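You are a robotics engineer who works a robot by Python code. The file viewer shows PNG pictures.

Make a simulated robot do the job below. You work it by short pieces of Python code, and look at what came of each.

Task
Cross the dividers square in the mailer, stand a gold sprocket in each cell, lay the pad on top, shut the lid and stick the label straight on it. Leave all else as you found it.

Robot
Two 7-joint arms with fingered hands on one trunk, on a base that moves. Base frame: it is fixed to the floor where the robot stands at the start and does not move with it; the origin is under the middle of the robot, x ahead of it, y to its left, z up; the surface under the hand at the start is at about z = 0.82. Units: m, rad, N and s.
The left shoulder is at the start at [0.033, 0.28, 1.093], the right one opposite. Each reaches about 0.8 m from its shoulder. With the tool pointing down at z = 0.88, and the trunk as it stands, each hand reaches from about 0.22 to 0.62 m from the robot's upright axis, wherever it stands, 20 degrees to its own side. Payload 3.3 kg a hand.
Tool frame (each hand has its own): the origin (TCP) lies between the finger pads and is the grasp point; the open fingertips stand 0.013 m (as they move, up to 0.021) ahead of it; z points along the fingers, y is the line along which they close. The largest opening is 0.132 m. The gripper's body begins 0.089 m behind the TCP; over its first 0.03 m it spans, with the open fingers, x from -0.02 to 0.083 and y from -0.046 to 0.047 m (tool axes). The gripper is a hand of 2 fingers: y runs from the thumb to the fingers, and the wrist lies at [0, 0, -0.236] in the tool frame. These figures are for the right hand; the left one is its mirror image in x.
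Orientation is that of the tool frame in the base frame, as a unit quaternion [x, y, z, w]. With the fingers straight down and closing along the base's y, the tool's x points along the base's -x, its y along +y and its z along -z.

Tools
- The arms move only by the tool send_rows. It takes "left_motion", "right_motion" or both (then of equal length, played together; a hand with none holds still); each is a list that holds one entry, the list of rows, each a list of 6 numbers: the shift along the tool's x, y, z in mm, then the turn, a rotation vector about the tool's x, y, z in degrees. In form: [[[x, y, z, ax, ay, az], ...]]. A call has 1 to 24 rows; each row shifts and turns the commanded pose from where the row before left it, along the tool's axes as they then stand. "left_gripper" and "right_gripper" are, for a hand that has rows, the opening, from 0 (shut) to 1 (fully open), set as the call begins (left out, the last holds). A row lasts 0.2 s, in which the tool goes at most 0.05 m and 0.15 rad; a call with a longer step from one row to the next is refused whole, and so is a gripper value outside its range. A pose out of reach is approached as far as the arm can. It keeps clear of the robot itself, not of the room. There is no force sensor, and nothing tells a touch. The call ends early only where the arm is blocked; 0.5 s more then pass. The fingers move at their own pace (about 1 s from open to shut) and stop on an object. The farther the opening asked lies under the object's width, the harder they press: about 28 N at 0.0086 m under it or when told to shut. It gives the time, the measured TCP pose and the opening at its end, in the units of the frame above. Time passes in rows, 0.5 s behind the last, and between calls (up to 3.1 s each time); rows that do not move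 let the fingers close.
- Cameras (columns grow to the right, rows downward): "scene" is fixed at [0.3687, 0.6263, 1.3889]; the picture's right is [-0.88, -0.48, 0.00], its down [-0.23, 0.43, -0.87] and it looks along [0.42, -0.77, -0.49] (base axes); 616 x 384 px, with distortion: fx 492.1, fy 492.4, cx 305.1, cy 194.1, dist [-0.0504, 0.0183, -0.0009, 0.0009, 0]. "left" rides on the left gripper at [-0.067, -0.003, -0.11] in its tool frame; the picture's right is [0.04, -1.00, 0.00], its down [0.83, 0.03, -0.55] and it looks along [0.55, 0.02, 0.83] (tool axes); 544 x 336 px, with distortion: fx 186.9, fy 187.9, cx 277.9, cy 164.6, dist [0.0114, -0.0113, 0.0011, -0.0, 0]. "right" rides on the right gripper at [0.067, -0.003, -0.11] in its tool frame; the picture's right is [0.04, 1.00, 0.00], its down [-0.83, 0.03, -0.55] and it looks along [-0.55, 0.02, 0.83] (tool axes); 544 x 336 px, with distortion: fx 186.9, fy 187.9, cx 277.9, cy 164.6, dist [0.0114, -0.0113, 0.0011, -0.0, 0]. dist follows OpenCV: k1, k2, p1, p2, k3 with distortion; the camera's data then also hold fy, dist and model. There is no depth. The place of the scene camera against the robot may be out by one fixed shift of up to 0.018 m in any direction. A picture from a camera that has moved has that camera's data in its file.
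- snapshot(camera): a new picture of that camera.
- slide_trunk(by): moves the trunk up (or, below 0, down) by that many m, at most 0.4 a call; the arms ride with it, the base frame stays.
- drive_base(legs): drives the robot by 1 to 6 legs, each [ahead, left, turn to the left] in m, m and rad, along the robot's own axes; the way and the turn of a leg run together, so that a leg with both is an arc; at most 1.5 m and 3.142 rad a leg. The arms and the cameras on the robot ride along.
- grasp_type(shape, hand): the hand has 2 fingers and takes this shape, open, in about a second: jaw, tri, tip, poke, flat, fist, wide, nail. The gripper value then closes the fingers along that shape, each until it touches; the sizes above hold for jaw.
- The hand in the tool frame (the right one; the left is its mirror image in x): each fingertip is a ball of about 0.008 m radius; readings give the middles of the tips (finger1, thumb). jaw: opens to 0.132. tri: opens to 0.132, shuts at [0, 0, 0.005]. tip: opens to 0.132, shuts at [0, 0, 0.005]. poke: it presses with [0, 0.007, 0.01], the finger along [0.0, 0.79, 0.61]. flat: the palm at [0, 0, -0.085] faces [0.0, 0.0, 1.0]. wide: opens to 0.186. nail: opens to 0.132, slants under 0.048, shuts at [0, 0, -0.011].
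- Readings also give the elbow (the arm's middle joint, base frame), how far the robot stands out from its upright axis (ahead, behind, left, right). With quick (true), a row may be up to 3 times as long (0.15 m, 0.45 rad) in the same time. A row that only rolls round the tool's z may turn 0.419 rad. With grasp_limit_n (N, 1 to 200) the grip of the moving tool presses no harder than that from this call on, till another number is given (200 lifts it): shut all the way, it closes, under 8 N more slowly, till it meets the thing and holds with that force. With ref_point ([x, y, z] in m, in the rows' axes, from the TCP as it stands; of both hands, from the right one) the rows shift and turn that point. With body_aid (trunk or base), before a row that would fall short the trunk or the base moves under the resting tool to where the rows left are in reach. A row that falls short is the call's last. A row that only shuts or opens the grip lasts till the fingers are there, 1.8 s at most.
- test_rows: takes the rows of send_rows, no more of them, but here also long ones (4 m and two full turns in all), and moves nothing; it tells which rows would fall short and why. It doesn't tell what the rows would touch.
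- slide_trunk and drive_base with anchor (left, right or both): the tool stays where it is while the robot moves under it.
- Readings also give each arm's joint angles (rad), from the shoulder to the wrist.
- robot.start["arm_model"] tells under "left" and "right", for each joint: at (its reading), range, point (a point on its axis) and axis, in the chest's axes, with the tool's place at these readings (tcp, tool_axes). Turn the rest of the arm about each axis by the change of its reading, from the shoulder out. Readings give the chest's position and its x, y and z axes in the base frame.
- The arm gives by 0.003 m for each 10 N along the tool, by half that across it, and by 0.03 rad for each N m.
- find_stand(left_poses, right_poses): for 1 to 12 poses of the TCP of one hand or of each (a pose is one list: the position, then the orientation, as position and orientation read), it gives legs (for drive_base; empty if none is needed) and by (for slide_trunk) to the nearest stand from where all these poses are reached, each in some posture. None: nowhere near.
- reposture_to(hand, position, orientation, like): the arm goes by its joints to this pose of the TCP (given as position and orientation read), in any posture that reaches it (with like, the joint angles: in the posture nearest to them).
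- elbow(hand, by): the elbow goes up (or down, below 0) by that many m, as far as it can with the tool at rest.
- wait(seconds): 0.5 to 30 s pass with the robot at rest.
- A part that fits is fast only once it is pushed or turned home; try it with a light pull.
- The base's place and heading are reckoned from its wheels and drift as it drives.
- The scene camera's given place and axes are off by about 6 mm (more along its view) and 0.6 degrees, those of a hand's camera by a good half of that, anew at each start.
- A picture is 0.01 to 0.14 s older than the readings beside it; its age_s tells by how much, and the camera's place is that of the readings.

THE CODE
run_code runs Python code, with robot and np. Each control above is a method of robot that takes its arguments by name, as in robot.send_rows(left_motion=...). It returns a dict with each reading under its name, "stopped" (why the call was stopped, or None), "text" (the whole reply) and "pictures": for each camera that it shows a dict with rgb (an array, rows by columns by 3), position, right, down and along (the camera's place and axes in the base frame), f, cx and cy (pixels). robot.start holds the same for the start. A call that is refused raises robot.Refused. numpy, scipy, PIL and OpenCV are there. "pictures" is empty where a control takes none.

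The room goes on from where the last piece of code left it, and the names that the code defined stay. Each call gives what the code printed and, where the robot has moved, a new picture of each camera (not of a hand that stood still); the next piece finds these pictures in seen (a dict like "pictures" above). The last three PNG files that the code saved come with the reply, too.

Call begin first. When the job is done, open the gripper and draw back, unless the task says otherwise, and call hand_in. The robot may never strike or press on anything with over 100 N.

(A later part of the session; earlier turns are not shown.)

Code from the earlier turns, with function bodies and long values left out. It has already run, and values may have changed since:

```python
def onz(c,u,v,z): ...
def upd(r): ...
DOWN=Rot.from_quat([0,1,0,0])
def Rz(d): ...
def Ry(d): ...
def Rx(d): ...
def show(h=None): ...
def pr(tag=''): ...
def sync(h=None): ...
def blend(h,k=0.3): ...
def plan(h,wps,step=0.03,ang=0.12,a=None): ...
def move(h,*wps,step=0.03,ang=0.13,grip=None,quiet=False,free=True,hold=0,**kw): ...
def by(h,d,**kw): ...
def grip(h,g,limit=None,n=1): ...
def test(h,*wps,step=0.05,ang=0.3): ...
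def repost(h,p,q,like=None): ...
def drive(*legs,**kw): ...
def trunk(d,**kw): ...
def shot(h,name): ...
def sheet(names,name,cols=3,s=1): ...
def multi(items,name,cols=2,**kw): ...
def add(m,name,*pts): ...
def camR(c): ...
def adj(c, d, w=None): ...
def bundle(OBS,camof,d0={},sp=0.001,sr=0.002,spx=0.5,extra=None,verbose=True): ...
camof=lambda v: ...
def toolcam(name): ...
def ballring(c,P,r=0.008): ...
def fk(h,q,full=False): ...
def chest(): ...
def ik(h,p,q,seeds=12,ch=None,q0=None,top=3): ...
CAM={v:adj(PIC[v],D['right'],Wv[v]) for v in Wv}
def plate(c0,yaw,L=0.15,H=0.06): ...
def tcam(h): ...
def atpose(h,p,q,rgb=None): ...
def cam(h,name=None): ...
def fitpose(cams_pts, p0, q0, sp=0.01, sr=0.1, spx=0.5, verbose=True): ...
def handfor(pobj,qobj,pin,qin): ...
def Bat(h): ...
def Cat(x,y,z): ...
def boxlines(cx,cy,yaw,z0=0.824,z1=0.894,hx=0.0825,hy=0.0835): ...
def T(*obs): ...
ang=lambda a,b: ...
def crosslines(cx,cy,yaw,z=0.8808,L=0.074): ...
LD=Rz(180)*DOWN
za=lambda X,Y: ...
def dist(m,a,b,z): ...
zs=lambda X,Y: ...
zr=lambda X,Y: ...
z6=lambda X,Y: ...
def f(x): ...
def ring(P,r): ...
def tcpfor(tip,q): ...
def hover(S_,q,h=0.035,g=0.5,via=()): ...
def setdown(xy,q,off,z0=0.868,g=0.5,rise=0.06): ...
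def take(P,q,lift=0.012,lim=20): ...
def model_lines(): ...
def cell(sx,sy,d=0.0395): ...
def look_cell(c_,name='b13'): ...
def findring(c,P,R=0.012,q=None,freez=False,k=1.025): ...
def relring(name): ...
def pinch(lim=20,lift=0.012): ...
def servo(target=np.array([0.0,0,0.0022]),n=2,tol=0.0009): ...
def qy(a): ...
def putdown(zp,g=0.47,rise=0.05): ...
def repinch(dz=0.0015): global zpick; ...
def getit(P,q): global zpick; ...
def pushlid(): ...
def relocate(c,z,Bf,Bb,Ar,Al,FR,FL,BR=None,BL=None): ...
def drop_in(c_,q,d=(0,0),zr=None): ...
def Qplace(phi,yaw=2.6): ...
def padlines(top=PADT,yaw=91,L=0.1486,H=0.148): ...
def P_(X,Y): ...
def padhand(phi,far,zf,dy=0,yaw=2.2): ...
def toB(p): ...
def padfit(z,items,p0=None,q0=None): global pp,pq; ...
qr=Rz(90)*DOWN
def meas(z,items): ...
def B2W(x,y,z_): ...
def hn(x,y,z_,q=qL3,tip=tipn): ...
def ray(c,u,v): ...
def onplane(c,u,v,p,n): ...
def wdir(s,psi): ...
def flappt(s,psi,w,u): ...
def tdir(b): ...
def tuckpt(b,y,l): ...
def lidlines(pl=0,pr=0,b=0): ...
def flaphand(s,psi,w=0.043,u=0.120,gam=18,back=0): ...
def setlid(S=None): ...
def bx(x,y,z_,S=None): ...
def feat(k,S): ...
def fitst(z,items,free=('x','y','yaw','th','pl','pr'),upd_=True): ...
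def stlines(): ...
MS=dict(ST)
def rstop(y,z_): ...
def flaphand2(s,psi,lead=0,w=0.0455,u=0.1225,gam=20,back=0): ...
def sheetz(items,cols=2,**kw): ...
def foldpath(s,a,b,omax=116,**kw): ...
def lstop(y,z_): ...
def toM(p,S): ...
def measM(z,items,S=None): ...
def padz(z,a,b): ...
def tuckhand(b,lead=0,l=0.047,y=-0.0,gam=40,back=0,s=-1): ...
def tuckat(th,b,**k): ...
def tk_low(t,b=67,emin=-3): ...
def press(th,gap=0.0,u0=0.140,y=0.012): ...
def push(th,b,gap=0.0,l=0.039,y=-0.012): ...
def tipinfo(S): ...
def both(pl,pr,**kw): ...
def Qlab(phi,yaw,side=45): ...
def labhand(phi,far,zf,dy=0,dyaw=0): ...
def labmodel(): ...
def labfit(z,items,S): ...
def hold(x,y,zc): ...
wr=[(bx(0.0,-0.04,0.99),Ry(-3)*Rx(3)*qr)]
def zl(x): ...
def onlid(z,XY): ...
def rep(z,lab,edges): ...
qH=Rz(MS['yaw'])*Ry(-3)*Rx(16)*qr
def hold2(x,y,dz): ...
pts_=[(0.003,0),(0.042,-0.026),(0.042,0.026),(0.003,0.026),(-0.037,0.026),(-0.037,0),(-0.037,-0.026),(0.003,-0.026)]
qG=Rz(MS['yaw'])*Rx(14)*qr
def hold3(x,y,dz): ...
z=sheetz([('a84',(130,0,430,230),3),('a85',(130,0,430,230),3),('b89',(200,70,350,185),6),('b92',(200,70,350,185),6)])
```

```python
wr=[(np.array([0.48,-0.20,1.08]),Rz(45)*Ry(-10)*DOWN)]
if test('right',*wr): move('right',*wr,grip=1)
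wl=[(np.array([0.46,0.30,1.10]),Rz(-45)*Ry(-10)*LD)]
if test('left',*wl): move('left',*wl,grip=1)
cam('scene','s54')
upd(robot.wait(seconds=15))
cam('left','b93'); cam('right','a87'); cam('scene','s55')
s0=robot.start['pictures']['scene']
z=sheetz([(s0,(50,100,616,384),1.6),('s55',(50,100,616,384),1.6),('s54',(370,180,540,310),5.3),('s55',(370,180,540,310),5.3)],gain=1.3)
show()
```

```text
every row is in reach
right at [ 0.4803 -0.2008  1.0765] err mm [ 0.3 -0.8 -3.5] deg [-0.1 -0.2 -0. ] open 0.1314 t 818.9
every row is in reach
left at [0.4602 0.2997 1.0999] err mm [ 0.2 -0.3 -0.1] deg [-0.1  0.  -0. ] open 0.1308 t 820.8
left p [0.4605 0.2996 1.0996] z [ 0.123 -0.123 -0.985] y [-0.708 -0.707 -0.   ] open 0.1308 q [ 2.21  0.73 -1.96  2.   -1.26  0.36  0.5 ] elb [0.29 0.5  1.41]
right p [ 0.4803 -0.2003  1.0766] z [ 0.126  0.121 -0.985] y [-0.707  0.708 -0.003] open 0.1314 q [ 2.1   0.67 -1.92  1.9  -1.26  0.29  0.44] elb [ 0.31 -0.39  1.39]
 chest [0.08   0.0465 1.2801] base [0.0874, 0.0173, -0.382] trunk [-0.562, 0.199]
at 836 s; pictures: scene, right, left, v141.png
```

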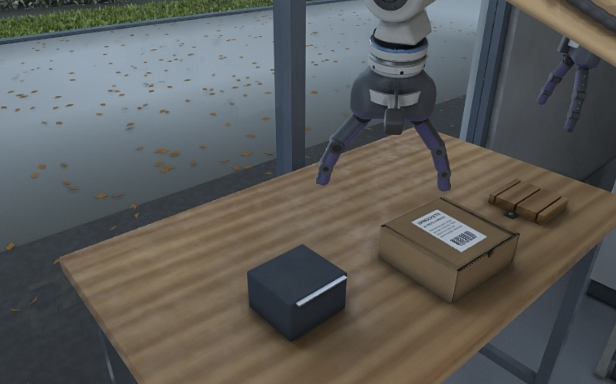

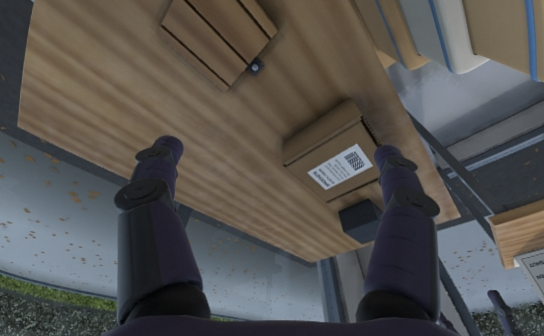

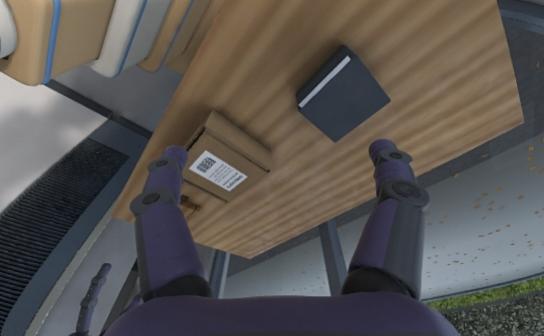

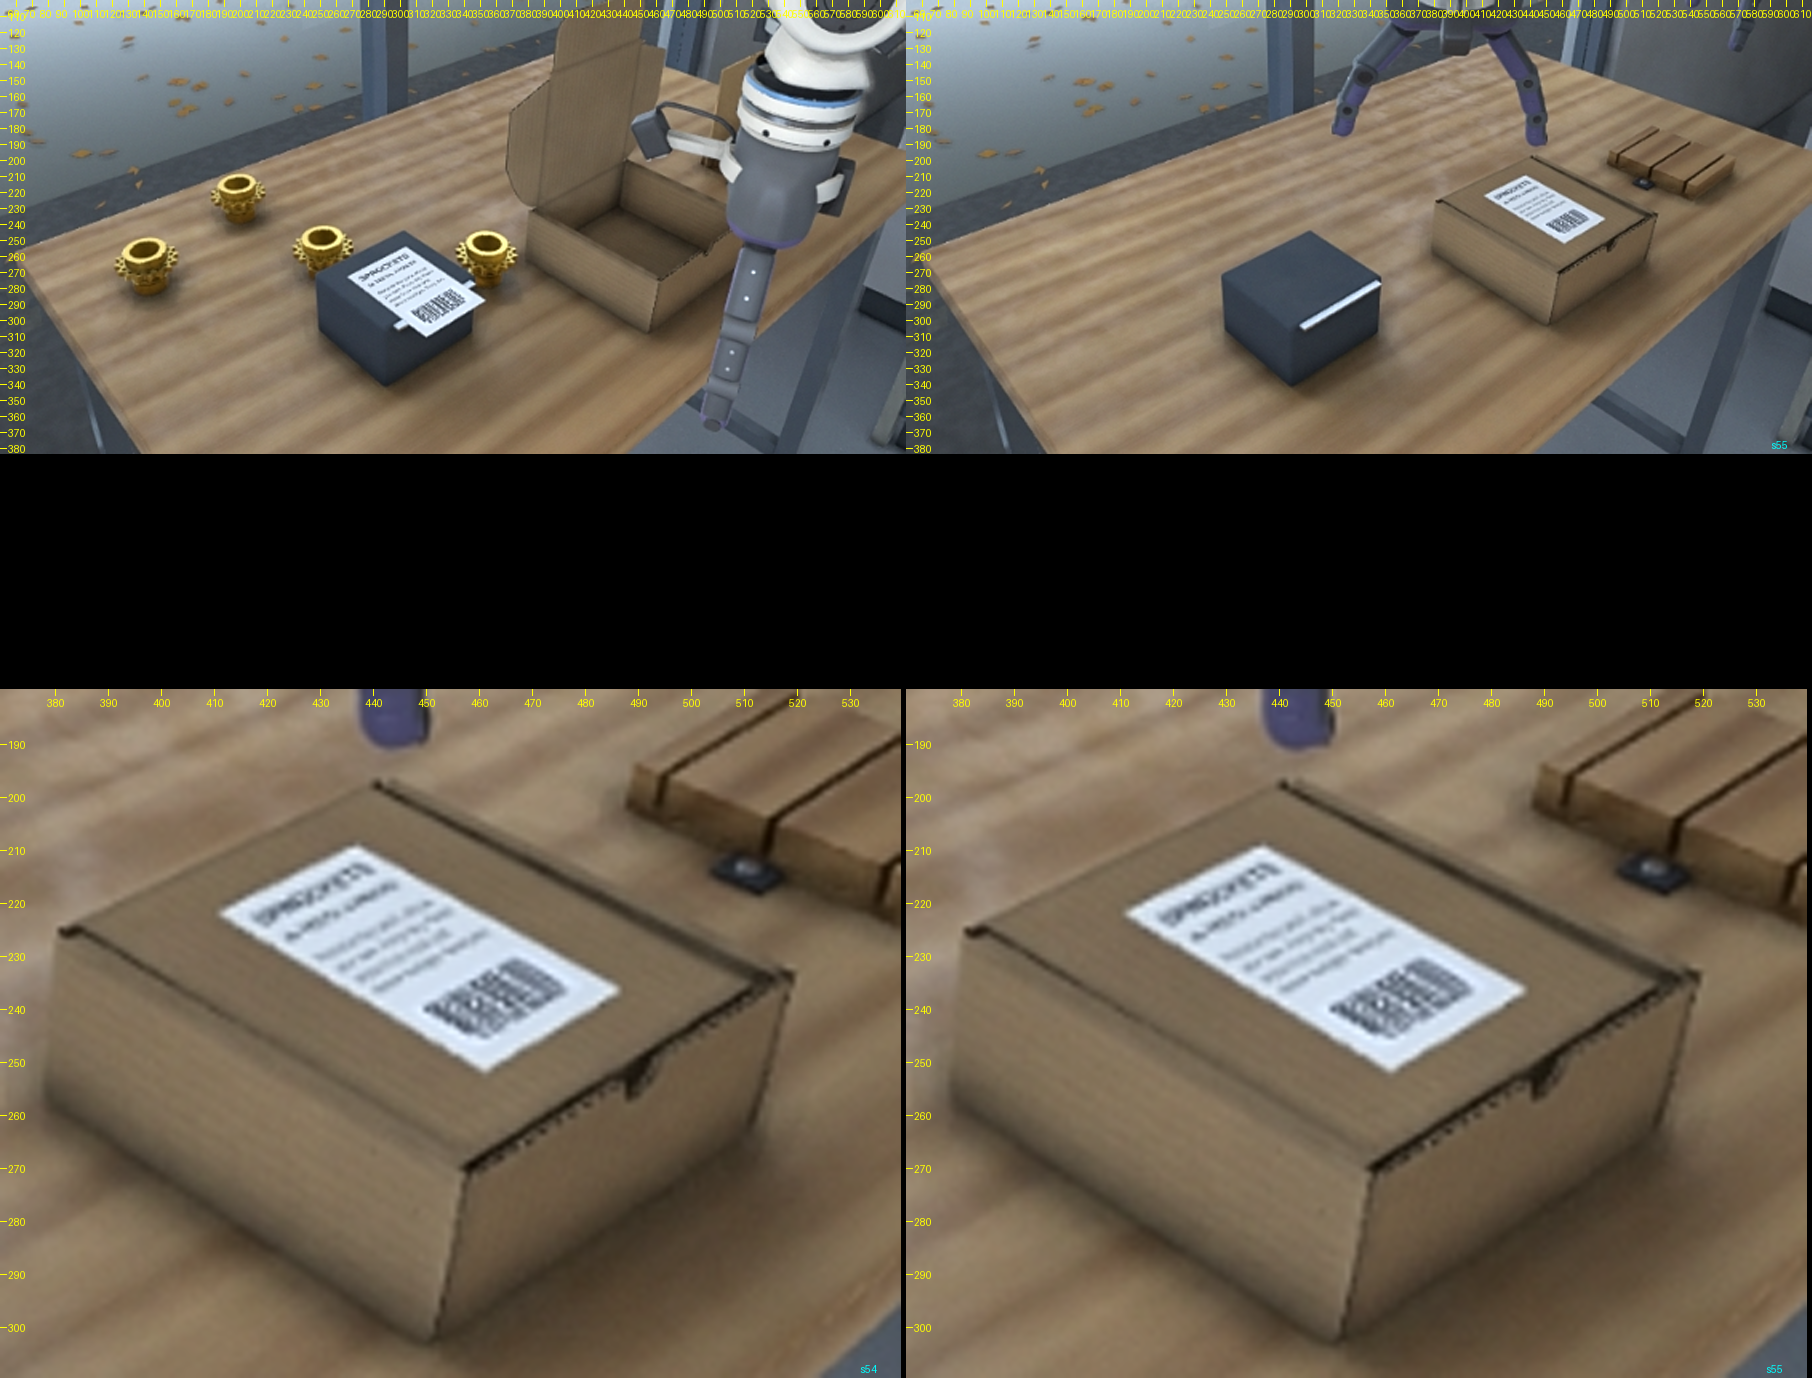

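Request:
hand_in()

```text
Handed in.
```

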